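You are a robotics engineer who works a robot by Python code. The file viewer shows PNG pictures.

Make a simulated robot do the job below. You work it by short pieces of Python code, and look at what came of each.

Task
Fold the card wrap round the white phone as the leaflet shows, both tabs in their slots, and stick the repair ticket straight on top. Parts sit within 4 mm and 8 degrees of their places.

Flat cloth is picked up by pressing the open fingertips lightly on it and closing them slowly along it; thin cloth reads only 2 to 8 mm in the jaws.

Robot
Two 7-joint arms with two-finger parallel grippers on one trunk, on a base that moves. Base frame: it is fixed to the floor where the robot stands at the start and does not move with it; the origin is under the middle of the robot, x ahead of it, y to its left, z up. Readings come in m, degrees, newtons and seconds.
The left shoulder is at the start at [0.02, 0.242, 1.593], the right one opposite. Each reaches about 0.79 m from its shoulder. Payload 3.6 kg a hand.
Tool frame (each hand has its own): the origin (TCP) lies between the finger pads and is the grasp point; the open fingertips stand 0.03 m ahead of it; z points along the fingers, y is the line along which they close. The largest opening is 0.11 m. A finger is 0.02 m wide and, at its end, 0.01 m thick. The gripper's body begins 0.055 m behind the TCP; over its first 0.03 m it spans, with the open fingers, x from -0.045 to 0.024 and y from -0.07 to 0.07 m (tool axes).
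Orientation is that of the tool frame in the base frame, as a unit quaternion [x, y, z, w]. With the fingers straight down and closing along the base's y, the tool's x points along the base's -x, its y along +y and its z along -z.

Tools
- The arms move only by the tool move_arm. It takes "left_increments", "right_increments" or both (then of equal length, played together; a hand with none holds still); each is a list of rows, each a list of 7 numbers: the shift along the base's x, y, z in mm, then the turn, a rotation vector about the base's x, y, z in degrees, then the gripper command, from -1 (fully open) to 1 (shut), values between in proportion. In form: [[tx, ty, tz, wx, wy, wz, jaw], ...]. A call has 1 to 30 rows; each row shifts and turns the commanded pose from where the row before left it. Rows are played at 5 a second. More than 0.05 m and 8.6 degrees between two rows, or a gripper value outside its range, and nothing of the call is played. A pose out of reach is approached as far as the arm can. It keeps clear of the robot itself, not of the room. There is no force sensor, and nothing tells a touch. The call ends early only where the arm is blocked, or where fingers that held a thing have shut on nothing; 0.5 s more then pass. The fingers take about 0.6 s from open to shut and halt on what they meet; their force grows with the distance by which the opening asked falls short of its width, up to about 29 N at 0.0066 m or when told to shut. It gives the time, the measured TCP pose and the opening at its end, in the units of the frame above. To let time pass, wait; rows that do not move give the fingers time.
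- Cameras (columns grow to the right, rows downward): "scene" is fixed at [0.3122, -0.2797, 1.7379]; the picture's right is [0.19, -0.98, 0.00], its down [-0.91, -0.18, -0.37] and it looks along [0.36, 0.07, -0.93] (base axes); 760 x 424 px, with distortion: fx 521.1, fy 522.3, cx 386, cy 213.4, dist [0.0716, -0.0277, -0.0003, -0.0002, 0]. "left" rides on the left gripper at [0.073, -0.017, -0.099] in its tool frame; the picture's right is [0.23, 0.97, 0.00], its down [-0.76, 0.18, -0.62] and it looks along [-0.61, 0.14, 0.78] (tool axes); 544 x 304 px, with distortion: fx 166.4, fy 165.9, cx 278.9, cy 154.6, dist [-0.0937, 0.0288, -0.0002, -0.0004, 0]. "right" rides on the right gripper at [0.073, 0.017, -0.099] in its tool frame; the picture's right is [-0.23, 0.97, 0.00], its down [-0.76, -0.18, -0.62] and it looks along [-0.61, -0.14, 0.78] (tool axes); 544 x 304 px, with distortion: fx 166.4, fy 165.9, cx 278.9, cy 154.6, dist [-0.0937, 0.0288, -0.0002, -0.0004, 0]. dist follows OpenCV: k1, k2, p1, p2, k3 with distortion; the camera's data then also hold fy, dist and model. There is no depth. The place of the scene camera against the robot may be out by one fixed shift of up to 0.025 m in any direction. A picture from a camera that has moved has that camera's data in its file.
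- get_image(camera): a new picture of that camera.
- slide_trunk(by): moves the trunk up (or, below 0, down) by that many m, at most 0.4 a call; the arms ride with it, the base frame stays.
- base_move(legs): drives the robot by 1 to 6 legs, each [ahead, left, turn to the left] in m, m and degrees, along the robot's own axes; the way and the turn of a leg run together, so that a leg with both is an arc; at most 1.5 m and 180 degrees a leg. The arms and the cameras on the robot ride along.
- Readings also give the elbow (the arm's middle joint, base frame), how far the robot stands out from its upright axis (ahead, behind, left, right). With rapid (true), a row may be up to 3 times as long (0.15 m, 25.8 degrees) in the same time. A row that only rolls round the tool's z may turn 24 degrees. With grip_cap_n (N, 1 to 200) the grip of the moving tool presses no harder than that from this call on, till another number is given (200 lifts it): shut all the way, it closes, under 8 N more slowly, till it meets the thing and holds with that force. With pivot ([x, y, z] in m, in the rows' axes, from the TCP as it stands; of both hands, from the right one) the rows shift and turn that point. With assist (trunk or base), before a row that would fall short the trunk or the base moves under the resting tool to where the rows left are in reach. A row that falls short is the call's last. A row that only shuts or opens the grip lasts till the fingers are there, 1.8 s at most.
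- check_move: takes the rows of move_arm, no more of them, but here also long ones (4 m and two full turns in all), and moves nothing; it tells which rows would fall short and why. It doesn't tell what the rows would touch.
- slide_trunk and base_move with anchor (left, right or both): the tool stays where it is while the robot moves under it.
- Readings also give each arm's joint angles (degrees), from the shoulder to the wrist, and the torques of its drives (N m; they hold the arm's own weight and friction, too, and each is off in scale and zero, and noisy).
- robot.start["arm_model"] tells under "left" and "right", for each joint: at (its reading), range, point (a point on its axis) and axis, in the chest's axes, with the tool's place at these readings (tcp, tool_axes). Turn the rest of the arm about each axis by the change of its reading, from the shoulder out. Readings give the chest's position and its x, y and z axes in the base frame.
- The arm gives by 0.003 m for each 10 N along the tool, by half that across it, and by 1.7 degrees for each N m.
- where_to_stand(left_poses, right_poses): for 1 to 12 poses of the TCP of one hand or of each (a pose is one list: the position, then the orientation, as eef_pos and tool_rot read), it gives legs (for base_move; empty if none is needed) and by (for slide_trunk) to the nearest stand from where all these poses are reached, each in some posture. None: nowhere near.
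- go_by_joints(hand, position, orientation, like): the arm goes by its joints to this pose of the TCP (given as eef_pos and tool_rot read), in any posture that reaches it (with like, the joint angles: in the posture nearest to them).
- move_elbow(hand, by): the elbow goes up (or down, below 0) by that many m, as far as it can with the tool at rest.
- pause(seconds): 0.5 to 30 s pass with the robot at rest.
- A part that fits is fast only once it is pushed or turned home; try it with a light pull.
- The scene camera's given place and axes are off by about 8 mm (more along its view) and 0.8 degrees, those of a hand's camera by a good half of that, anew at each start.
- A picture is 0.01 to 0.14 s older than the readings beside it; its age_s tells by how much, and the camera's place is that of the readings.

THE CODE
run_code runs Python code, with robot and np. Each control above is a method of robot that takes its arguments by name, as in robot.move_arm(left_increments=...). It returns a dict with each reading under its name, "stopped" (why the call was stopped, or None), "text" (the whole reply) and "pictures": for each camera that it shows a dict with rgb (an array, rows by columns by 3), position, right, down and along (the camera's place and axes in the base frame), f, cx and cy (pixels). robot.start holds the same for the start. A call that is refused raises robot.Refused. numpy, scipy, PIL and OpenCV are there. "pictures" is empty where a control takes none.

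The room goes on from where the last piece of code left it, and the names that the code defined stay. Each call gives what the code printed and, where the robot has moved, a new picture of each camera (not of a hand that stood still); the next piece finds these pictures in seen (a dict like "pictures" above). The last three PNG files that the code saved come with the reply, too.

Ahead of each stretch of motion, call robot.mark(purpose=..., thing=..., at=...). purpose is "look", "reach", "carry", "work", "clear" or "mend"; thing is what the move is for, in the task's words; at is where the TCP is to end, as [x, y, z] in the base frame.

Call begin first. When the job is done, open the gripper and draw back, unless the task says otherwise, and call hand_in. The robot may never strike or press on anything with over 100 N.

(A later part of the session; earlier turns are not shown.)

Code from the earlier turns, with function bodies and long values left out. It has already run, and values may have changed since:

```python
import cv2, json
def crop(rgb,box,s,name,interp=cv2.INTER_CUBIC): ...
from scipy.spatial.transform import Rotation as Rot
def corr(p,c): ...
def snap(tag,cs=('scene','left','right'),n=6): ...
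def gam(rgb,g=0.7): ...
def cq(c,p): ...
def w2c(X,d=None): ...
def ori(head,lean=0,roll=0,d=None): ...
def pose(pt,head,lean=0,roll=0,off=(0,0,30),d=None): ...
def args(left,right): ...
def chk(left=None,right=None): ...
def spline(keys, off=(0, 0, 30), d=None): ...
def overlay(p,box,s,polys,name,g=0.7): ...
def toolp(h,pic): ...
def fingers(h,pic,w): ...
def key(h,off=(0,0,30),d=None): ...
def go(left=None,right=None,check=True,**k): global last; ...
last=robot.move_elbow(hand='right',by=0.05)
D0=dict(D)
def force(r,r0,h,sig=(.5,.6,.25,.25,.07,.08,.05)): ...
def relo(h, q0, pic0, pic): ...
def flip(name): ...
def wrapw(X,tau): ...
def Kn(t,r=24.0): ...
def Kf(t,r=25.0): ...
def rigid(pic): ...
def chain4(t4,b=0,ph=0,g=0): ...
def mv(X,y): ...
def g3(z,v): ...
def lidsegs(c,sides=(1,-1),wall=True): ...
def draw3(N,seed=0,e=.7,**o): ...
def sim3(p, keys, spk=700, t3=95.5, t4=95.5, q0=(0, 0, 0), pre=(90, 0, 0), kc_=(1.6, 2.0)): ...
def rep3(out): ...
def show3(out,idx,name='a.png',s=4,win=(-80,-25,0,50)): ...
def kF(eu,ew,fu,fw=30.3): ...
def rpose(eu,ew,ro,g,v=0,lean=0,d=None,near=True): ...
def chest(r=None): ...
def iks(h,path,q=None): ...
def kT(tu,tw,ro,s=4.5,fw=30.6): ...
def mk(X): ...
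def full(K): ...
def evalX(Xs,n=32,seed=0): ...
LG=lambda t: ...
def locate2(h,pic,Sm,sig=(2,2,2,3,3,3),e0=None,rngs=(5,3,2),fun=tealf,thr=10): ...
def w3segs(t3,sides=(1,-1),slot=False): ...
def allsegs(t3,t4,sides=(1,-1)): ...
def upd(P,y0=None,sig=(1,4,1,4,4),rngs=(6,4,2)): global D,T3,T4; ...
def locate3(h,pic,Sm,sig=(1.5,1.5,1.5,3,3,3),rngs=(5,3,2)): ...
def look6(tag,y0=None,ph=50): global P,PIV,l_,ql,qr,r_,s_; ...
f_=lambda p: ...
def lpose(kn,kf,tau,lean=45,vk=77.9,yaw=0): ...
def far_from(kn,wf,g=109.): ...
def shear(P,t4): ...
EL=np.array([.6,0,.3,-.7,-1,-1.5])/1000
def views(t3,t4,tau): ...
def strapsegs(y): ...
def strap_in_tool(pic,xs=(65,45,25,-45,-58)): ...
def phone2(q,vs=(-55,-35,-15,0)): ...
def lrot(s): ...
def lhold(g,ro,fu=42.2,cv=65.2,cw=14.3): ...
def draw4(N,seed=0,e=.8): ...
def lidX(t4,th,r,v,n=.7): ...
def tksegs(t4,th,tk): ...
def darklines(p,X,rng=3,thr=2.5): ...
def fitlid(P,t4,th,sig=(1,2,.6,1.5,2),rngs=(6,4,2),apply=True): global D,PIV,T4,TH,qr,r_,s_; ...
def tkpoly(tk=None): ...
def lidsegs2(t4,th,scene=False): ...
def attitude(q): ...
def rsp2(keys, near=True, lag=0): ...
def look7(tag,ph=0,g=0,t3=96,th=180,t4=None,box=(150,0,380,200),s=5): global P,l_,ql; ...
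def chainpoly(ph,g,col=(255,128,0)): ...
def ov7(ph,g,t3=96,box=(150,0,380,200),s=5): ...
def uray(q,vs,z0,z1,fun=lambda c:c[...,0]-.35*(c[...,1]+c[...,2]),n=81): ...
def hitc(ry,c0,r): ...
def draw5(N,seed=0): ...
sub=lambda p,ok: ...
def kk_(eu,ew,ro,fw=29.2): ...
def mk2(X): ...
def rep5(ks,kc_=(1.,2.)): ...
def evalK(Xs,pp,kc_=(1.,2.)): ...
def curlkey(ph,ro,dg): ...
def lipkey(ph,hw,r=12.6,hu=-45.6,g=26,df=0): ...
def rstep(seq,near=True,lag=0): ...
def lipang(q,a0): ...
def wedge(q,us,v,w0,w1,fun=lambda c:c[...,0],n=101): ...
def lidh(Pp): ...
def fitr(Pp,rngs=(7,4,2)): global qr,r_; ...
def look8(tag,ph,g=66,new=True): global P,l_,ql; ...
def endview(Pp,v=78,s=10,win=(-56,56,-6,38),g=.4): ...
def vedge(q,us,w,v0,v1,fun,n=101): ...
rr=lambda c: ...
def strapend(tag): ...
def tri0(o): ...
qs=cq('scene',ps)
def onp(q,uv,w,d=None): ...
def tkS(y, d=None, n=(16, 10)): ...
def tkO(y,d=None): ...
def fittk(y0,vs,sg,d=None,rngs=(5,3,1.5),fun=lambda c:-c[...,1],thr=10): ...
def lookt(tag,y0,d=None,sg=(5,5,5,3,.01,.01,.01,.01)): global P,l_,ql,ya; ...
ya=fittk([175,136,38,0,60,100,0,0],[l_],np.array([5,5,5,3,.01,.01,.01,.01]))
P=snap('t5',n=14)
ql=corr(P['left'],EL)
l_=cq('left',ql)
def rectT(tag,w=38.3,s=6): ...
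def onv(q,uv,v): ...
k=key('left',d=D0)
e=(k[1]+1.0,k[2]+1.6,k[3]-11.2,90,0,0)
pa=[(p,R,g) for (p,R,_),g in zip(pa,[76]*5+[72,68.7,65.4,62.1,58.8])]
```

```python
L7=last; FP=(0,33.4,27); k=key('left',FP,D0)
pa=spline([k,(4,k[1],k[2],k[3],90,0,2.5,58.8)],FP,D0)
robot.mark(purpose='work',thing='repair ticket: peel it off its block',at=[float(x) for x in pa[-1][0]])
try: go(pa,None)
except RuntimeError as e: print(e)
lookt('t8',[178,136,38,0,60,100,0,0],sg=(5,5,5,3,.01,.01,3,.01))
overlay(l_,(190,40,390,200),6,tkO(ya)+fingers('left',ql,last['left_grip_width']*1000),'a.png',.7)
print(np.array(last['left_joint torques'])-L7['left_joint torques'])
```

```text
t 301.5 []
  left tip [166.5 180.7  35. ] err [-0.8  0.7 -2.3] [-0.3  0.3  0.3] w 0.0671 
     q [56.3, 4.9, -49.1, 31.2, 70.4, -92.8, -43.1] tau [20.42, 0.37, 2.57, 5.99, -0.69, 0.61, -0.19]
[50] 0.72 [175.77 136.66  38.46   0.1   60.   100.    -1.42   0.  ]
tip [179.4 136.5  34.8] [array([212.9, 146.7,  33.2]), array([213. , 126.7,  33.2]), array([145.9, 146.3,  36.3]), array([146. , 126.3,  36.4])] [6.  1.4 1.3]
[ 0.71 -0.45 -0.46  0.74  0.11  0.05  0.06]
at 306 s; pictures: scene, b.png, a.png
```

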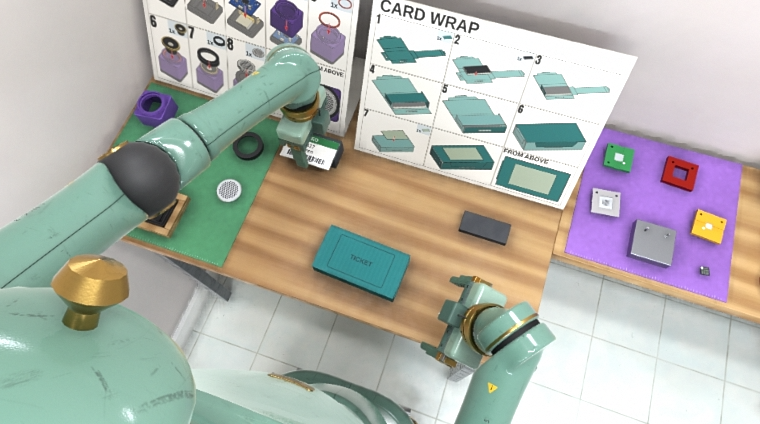

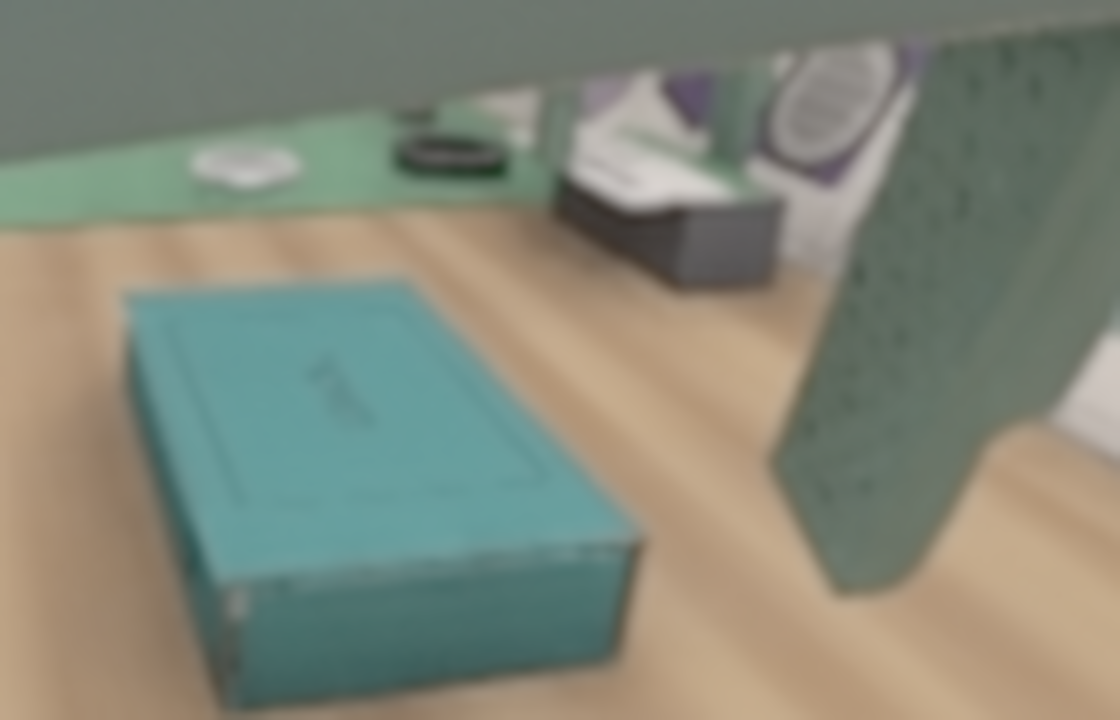

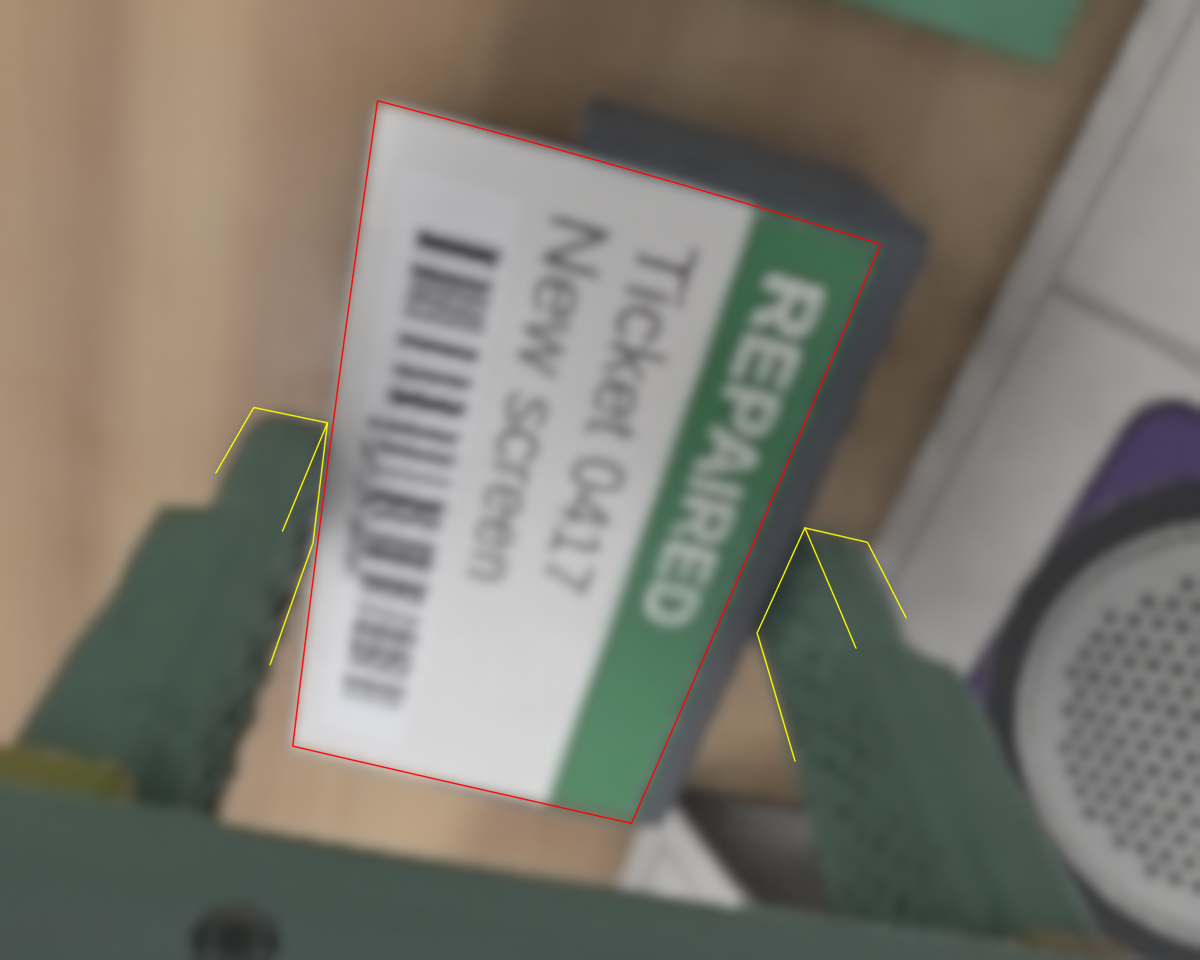

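```python
for t in('t6','t7','t8'):
    q=cq('left',corr(LG(t)['P']['left'],EL)); fittk([176,136.6,38,0,60,100,0,0],[q],np.array([5,5,5,3,.01,.01,3,.01])); fittk([176,136.6,38,0,60,100,0,0],[q],np.array([5,5,5,3,2,.01,3,3]))
ims=[LG(t)['P']['right']['rgb'][::-1,::-1][98:140,275:325] for t in('t7','t8')]
crop(gam(np.hstack(ims),.5),(0,0,100,42),14,'b.png',cv2.INTER_LANCZOS4)
crop(gam(np.hstack([LG(t)['P']['scene']['rgb'][125:185,270:355] for t in('t7','t8')]),.7),(0,0,170,60),8,'c.png',cv2.INTER_LANCZOS4)
crop(gam(np.hstack([LG(t)['P']['left']['rgb'][50:185,215:355] for t in('t7','t8')]),.6),(0,0,280,135),5,'a.png',cv2.INTER_LANCZOS4)
for i in range(4):
    r=robot.get_image(camera='left'); print(r['t'],r['left_grip_width'],r['left_eef_pos'],r['left_joint torques'])
```

```text
[50] 0.47 [177.1  136.57  38.32  -0.    60.   100.    -0.95   0.  ]
[48] 1.29 [177.22 134.74  28.61   0.94  62.35 100.    -0.46  -9.34]
[50] 0.79 [175.28 136.81  37.71  -0.17  60.   100.    -0.5    0.  ]
[50] 0.79 [175.37 136.69  37.28  -0.19  60.28 100.    -0.3   -0.31]
[50] 0.72 [175.77 136.66  38.45   0.1   60.   100.    -1.42   0.  ]
[46] 1.4 [175.23 134.69  30.13   1.43  61.93 100.    -2.46  -7.52]
Traceback (most recent call last):
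  File "code239", line 8, in <module>
    r=robot.get_image(camera='left'); print(r['t'],r['left_grip_width'],r['left_eef_pos'],r['left_joint torques'])
                                            ~^^^^^
KeyError: 't'
at 308 s; pictures: b.png, c.png, a.png
```

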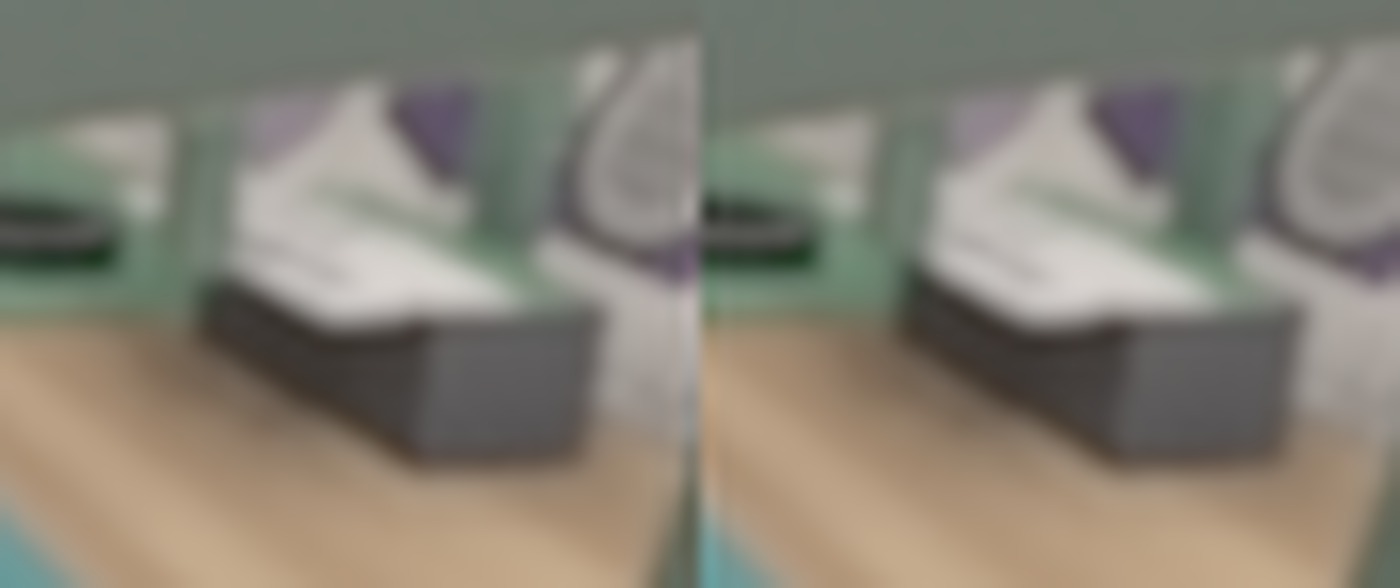

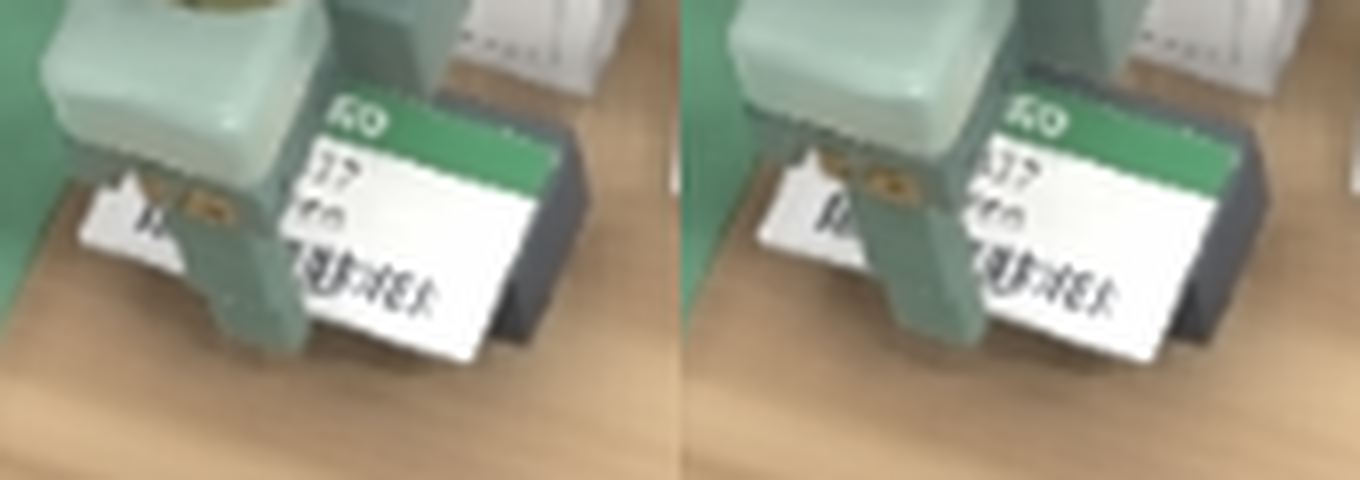

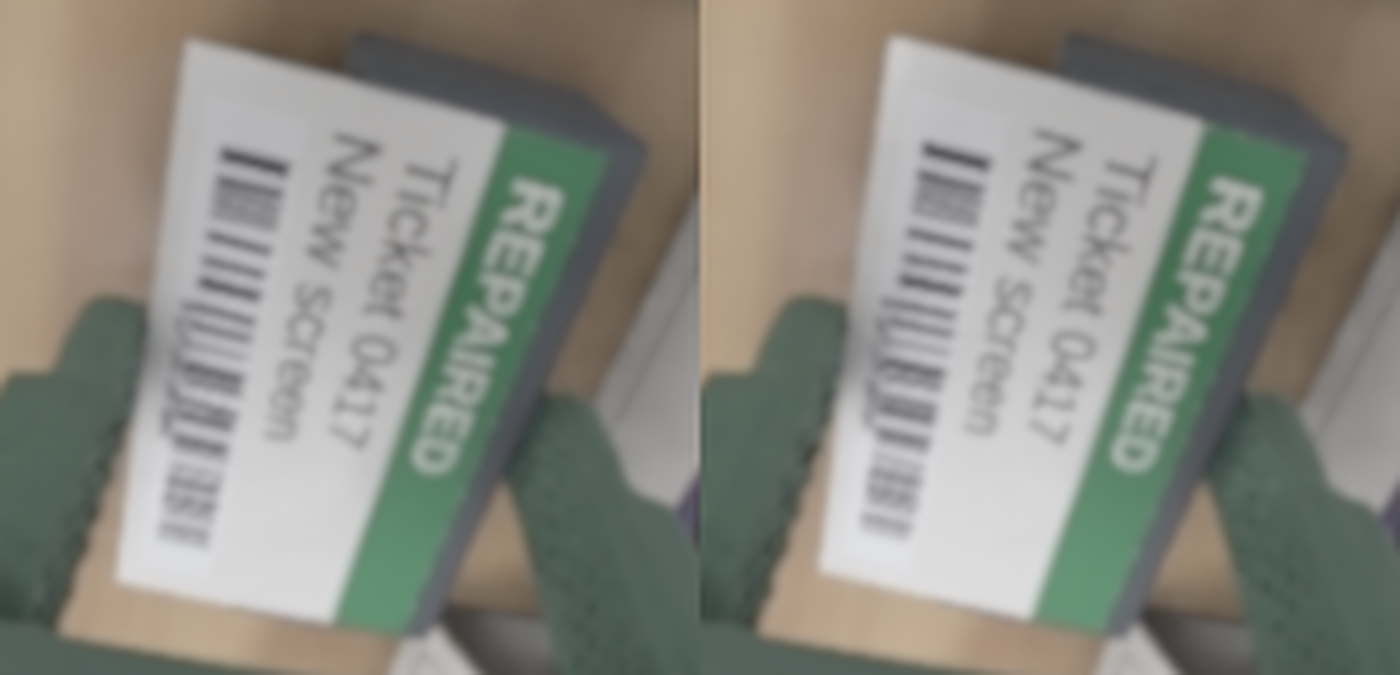

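```python
q0=cq('left',corr(LG('t0')['P']['left'],EL))
print('speaker top',tri0([(qs,(203,119.5)),(q0,(438,166))]),'ring',tri0([(qs,(248,146)),(q0,(381,130))]))
for w in(0,55): print('housing',w,onp(qs,(178,105),w),onp(qs,(166,128),w))
k=key('left',d=D0); print(np.round(k,1)); k[7]=67
pa=spline([k,(1,k[1]-1,k[2],k[3],90,0,2.5,73),(2,k[1]-1.5,k[2],k[3]+2,90,0,2.5,78),(4,178.5,139,50,93,0,3,78),(11,166,180,63,137,0,20,46),(17,158,196,54,173,0,40,23),(20,157.5,192,41,180,0,45,22)],d=D0)
chk(pa); q_=iks('left',pa[3::4]); print(np.abs(np.linalg.norm(np.array(args(pa,None)['left_increments'])[:,3:6],axis=1)).max())
iks('left',[pose([157,174,45],180,0,45,d=D0),pose([80,110,90],180,0,45),pose([-20,38,39],180,0,45)],q_)
for p,R,g in pa[8::2]: print([w2c(p+R@np.array(o)/1000,D0).round(0).tolist() for o in((0,g/2+10,30),(-45,70,-55),(24,70,-55),(0,78,-85))])
```

```text
speaker top (array([171.8, 358.8,  32.5]), [[0.2, -0.4], [0.4, -0.6]]) ring (array([150.6, 258.1,  18.2]), [[-0.1, 0.5], [-0.3, 0.9]])
housing 0 [199.6 440.5] [143.2 438.5]
housing 55 [174.2 404.5] [121.2 402.7]
[  0.  180.9 137.1  37.3  90.    0.    2.5  58.8]
left hand would fall short: row 12 (row 12: the arm is stretched; short by 0.005 m and 7.0 degrees; the last pose is in reach with the trunk moved by -0.1 m; with assist the robot looks for a place from which the rows are in reach)
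[ 56.   7. -48.  37.  72. -98. -36.] 0.0 elbow [-95. 248. 348.] wrist [176. 183. 270.]
[  60.    5.  -43.   24.   77. -101.  -23.] 0.0001 elbow [-79. 243. 372.] wrist [193. 224. 276.]
[  59.    8.  -20.   20.   73. -107.   -6.] 0.009 elbow [-83. 267. 372.] wrist [186. 299. 270.]
[  56.   12.   -2.   16.   76. -104.    3.] 0.0056 elbow [-97. 296. 361.] wrist [153. 369. 234.]
[  52.   12.   10.   16.   75. -100.    3.] 0.0053 elbow [-111.  303.  343.] wrist [126. 387. 200.]
8.230147597997131
[  51.   11.   10.   18.   74. -100.    5.] 0.0001 elbow [-110.  294.  340.] wrist [131. 371. 201.]
[  26.   -3.    8.   73.   84. -127.   41.] 0.0001 elbow [-205.  216.  247.] wrist [ 80. 266. 246.]
[   6.  -11.    4.   89.   74. -118.   35.] 0.0 elbow [-307.  162.  218.] wrist [-20. 194. 195.]
[[201.0, 189.0, 52.0], [268.0, 179.0, 127.0], [231.0, 237.0, 127.0], [257.0, 225.0, 155.0]]
[[187.0, 203.0, 52.0], [264.0, 219.0, 119.0], [213.0, 266.0, 119.0], [243.0, 262.0, 144.0]]
[[175.0, 209.0, 49.0], [252.0, 253.0, 106.0], [192.0, 287.0, 106.0], [223.0, 293.0, 129.0]]
[[165.0, 212.0, 45.0], [233.0, 282.0, 89.0], [167.0, 302.0, 89.0], [196.0, 317.0, 110.0]]
[[160.0, 212.0, 40.0], [216.0, 298.0, 74.0], [147.0, 306.0, 74.0], [174.0, 329.0, 92.0]]
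[[158.0, 209.0, 32.0], [206.0, 302.0, 59.0], [137.0, 304.0, 59.0], [161.0, 330.0, 75.0]]
at 310 s; pictures: scene
```

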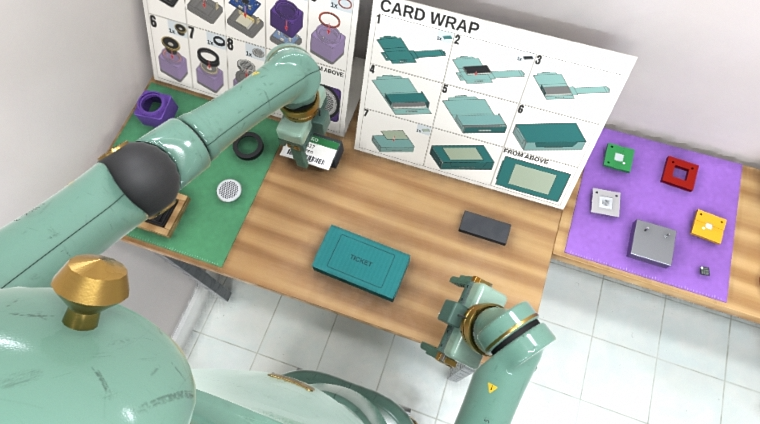

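```python
def hlr(al,sk=8,yaw=0):
    R=ori(180+yaw,0,90-al,D0)@Rot.from_euler('y',-sk,degrees=True).as_matrix()
    a,l,r=Rot.from_matrix(Rot.from_euler('z',-D0['yaw'],degrees=True).as_matrix()@R@np.diag([1,-1,-1.])).as_euler('ZYX',degrees=True); assert np.allclose(ori(a,l,r,D0),R,atol=1e-6); return a%360,l,r
h_,le_,ro_=hlr(45); print(h_,le_,ro_)
pa=spline([k,(1,k[1]-1,k[2],k[3],90,0,2.5,73),(2,k[1]-1.5,k[2],k[3]+2,90,0,2.5,78),(4,178,138,50,93,0,1,78),(11,162,168,63,138,1,10,46),(17,157,192,56,170,4.5,33,24),(22,156.5,192,41.5,h_,le_,ro_,22)],d=D0)
chk(pa); q_=iks('left',pa[3::3]); print(np.abs(np.linalg.norm(np.array(args(pa,None)['left_increments'])[:,3:6],axis=1)).max())
robot.mark(purpose='mend',thing='repair ticket',at=[float(x) for x in pa[-1][0]])
go(pa,None); Lfree=last
lookt('t9',[176,136,38,0,60,100,0,0])
overlay(l_,(140,60,340,200),6,tkO(ya)+fingers('left',ql,last['left_grip_width']*1000),'a.png',.7)
```

```text
185.67527051328665 5.647632570320608 45.28016032233425
every row is in reach
[ 54.   9. -49.  43.  71. -98. -34.] 0.0002 elbow [-102.  258.  340.] wrist [168. 181. 270.]
[  53.   10.  -46.   45.   73. -102.  -18.] 0.0 elbow [-105.  268.  338.] wrist [168. 195. 278.]
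[  51.   13.  -41.   46.   78. -106.    2.] 0.0 elbow [-111.  283.  335.] wrist [168. 229. 280.]
[  50.   15.  -35.   44.   84. -105.   12.] 0.0 elbow [-117.  299.  333.] wrist [165. 278. 273.]
[  47.   18.  -26.   40.   92. -100.   13.] 0.0001 elbow [-131.  317.  326.] wrist [147. 341. 249.]
[ 42.  20. -21.  41.  97. -95.  13.] 0.0 elbow [-150.  327.  311.] wrist [122. 370. 223.]
[ 38.  20. -16.  41. 100. -89.  11.] 0.0 elbow [-166.  330.  298.] wrist [ 99. 385. 196.]
8.006439834373907
t 317.1 []
  left tip [140.6 234.1  41.8] err [0.9 0.7 0.3] [-0.  -0.3  0.1] w 0.0231 
     q [38.4, 21.1, -17.9, 41.2, 101.7, -88.6, 11.1] tau [13.68, 4.47, 2.3, 5.65, 0.55, 0.35, 0.0]
[42] 1.18 [173.61 136.8   37.86   0.35  60.   100.    -0.    -0.  ]
tip [156.8 191.2  39.7] [array([146.9, 198.4,  30.6]), array([166.7, 200.4,  32.6]), array([146.9, 182.1,  46.9]), array([166.7, 184. ,  48.9])] [0. 0. 0.]
at 317 s; pictures: scene, left, b.png, a.png
```

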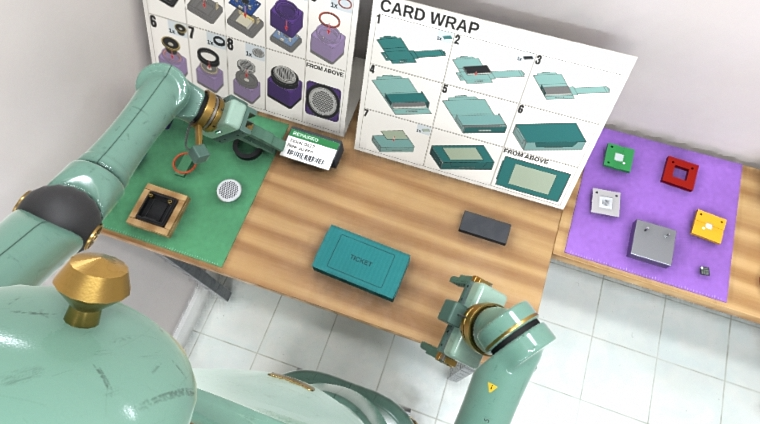

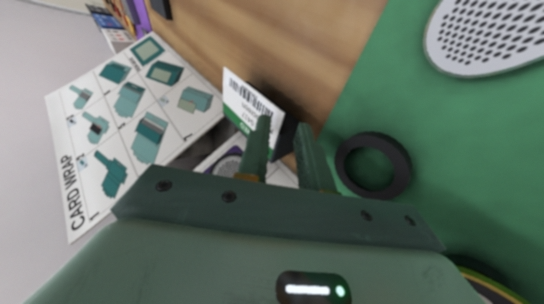

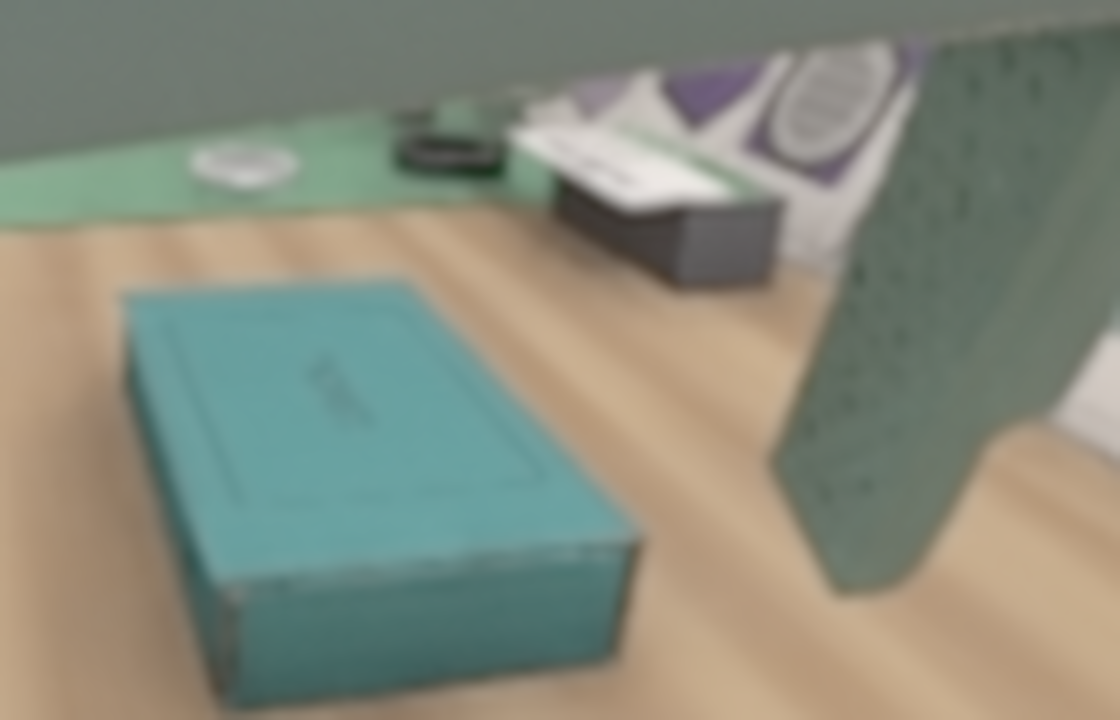

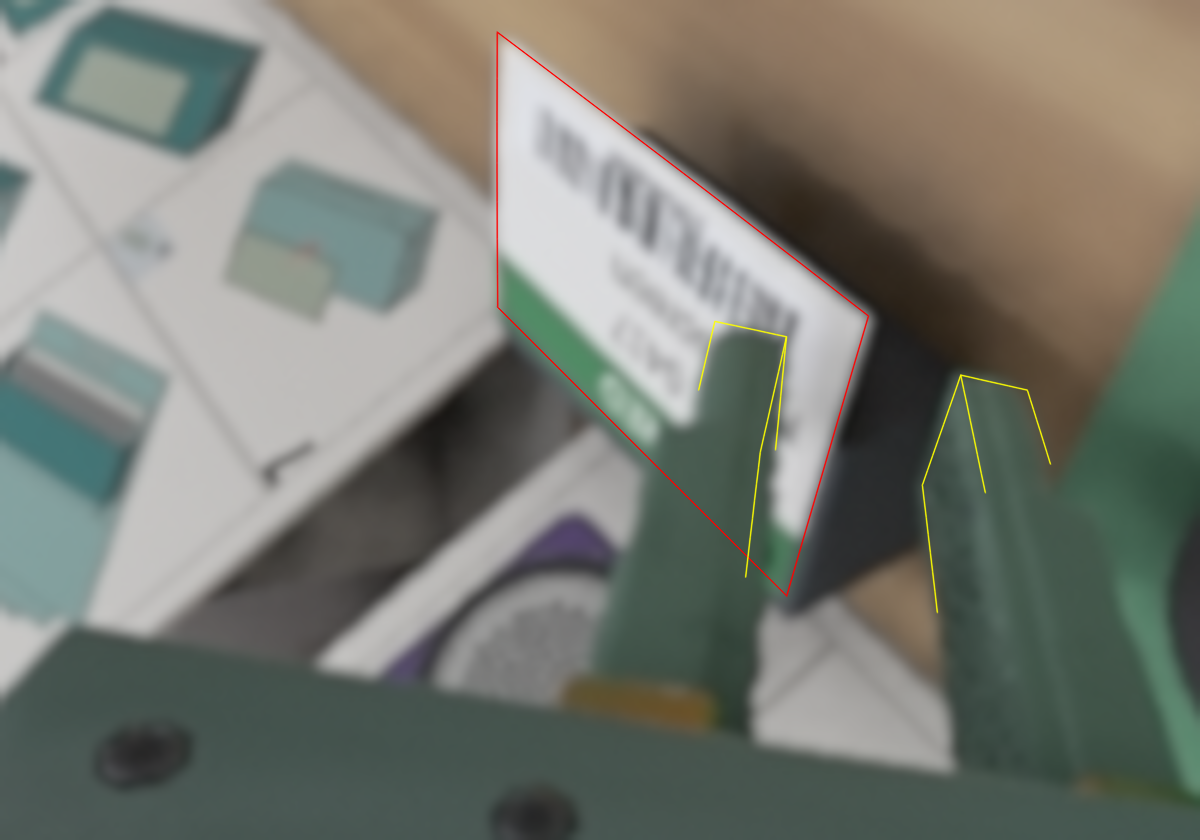

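```python
k=key('left',d=D0); k[4]%=360; A_=(h_,le_,ro_)
pa=spline([k,(2,154,184,40,*A_,22),(4,153.8,174.3,39.5,*A_,22),(7,153.8,175,47,*A_,22),(10,153.8,175.1,47.3,*A_,22)],d=D0)
pa=[(p,R,g) for (p,R,_),g in zip(pa,[22]*7+[15,8,0])]
robot.mark(purpose='reach',thing='repair ticket',at=[float(x) for x in pa[-1][0]])
go(pa,None)
def lookf(tag):
    global P,ql,l_
    P=snap(tag,n=8); ql=corr(P['left'],EL); l_=cq('left',ql); p,R=toolp('left',ql); print('tip',w2c(p+R@[0,0,.03],D0).round(1),force(last,Lfree,'left')[0])
    crop(gam(P['left']['rgb'],.7),(170,50,340,200),6,'a.png',cv2.INTER_LANCZOS4); crop(gam(P['right']['rgb'][::-1,::-1],.5),(250,85,340,145),12,'b.png',cv2.INTER_LANCZOS4); crop(gam(P['scene']['rgb'],.6),(255,110,360,185),10,'c.png',cv2.INTER_LANCZOS4)
lookf('t10')
```

```text
t 320.0 []
  left tip [138.8 217.2  45.9] err [ 0.8  1.  -1.5] [-0.2 -0.2 -0.2] w 0.0 
     q [36.0, 21.1, -18.5, 47.2, 101.2, -88.0, 15.0] tau [14.47, 4.68, 2.64, 5.12, 0.61, 0.26, 0.05]
tip [153.5 176.1  45. ] [-0.8  0.9  1.1]
at 320 s; pictures: scene, left, a.png, b.png, c.png
```

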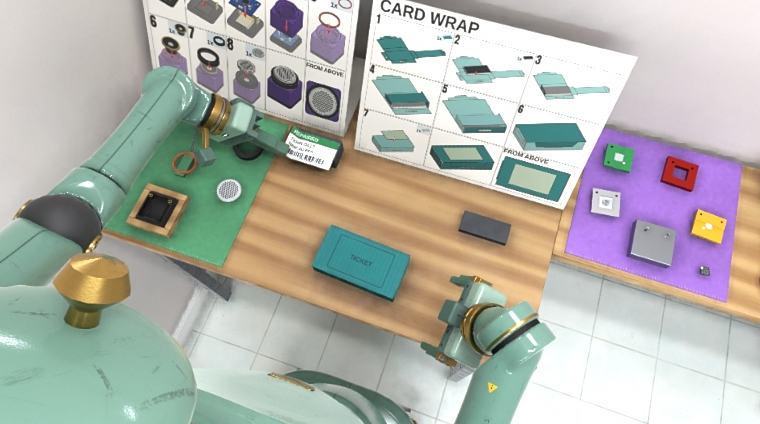

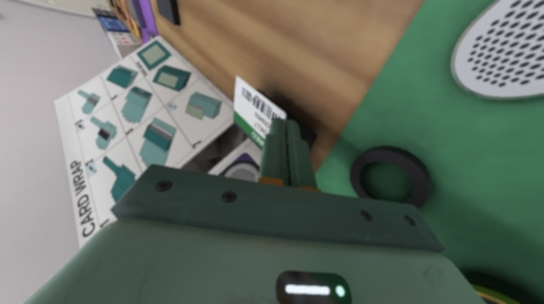

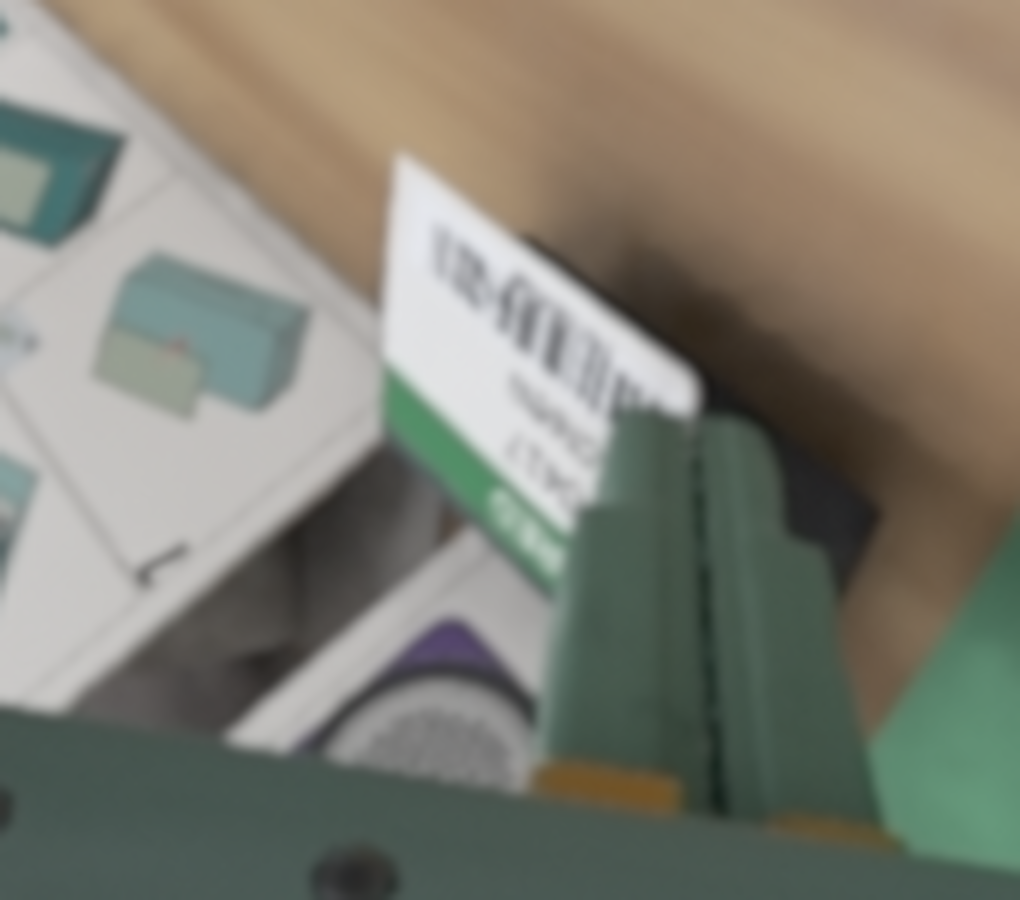

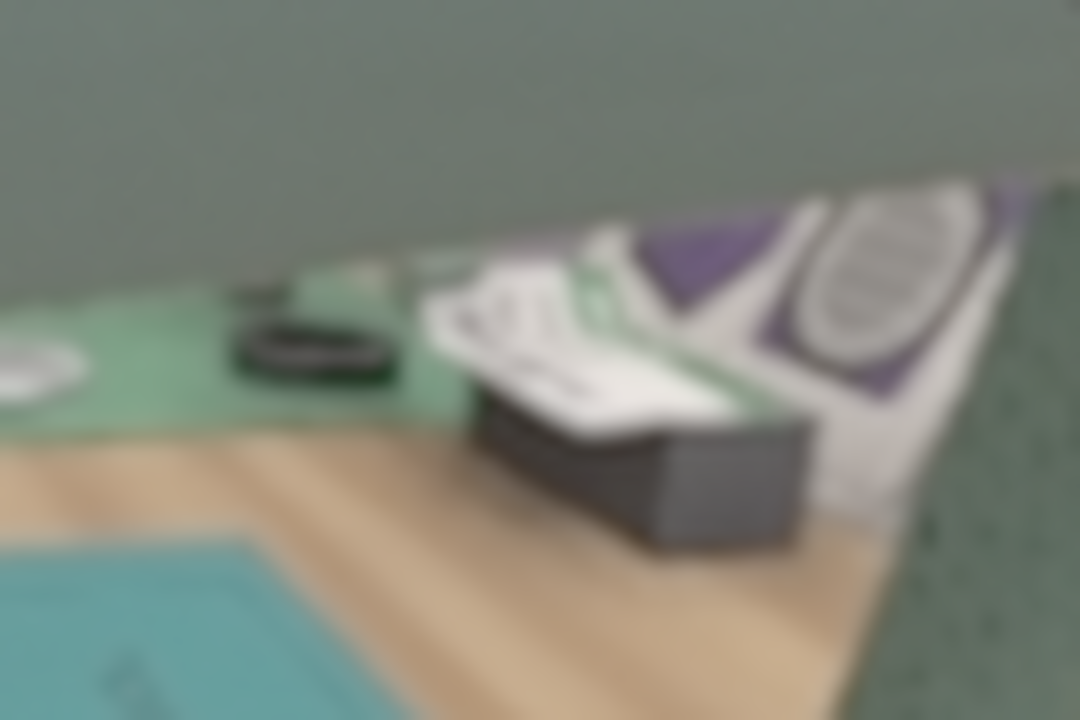

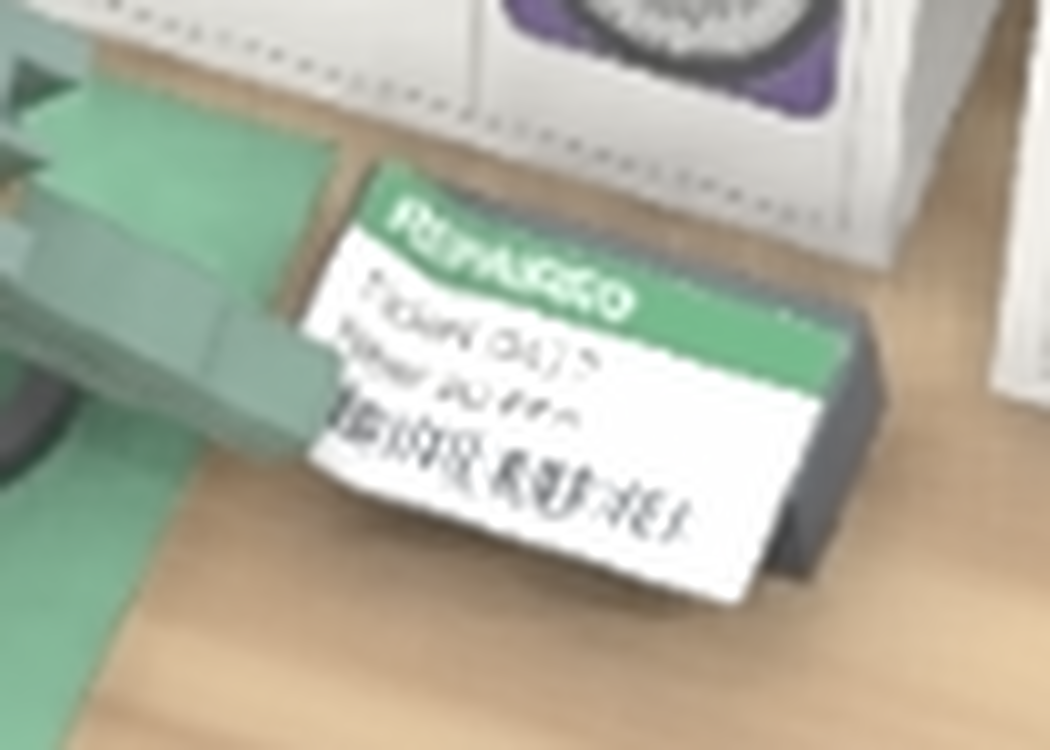

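```python
k=key('left',d=D0); k[4]%=360
pa=spline([k,(4,k[1],k[2]-2,k[3]+8,*A_,0)],d=D0)
robot.mark(purpose='work',thing='repair ticket: peel it off its block',at=[float(x) for x in pa[-1][0]])
try: go(pa,None)
except RuntimeError as e: print(e)
lookf('t11')
```

```text
t 321.2 []
  left tip [138.1 216.1  54.2] err [ 0.   1.8 -1.2] [-0.3 -0.2 -0. ] w 0.0 
     q [35.6, 21.6, -18.8, 49.7, 101.5, -88.7, 17.2] tau [14.27, 4.08, 2.76, 5.86, 0.73, 0.63, 0.06]
tip [153.  172.7  53.2] [ 1.4 -0.3  0.4]
at 321 s; pictures: scene, left, a.png, b.png, c.png
```

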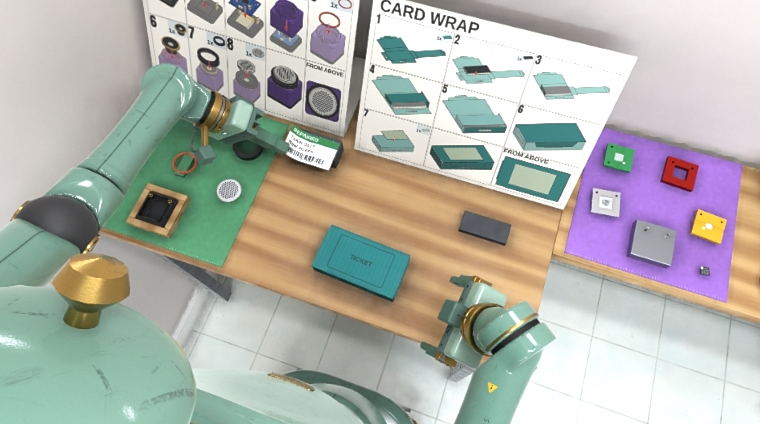

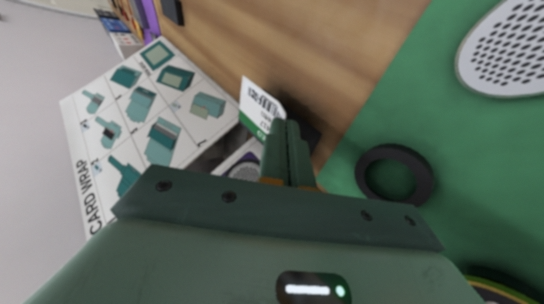

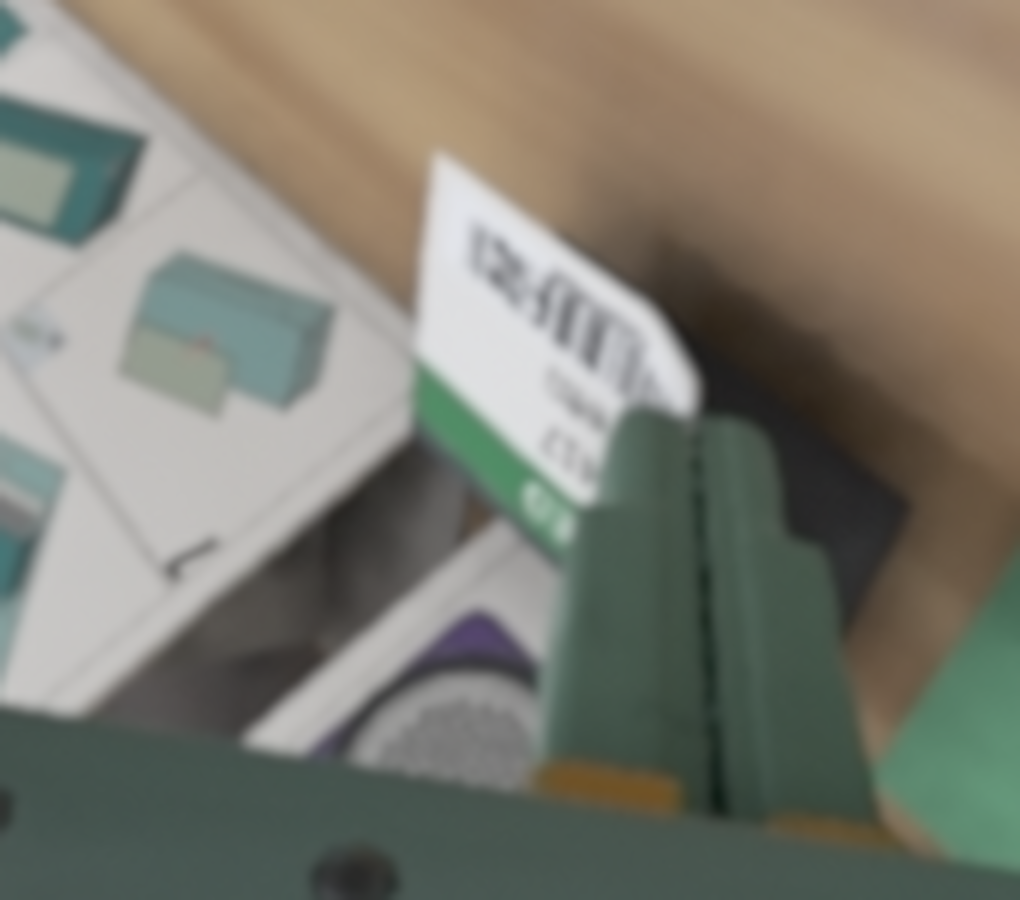

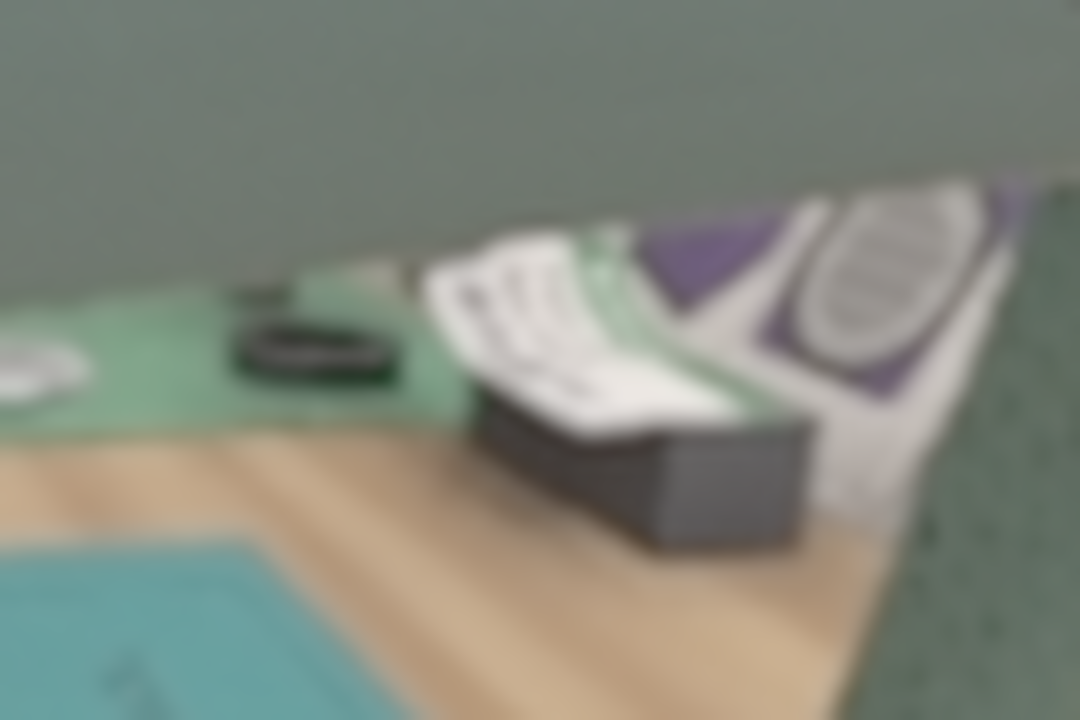

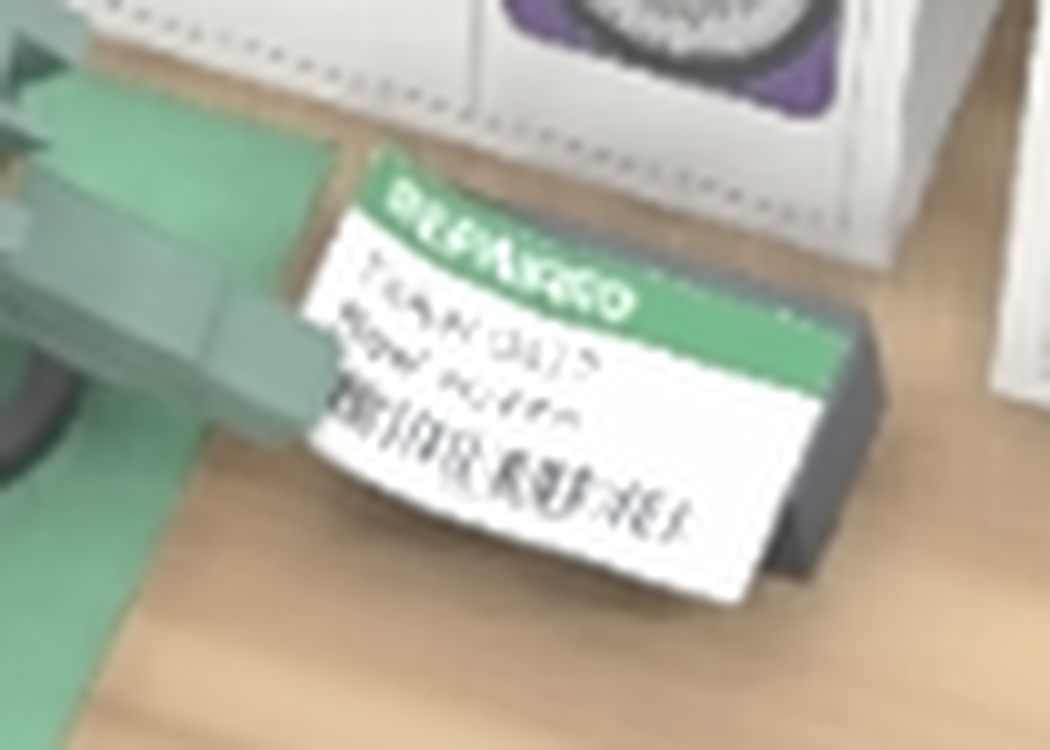

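```python
k=key('left',d=D0); k[4]%=360
pa=spline([k,(2,k[1],k[2]-2.9,k[3]+5.7,*A_,0),(5,k[1],k[2]-6.5,k[3]+12.5,*A_,0)],d=D0)
robot.mark(purpose='work',thing='repair ticket: peel it off its block',at=[float(x) for x in pa[-1][0]])
try: go(pa,None)
except RuntimeError as e: print(e)
lookf('t12')
```

```text
t 322.4 []
  left tip [138.2 208.9  66.3] err [-0.4  1.1 -1.6] [-0.3 -0.2 -0. ] w 0.0 
     q [34.5, 22.5, -19.2, 54.6, 101.7, -89.3, 21.3] tau [13.24, 4.04, 2.96, 5.53, 0.56, 0.48, 0.0]
tip [153.  167.6  67. ] [0.7 0.3 0. ]
at 322 s; pictures: scene, left, a.png, b.png, c.png
```

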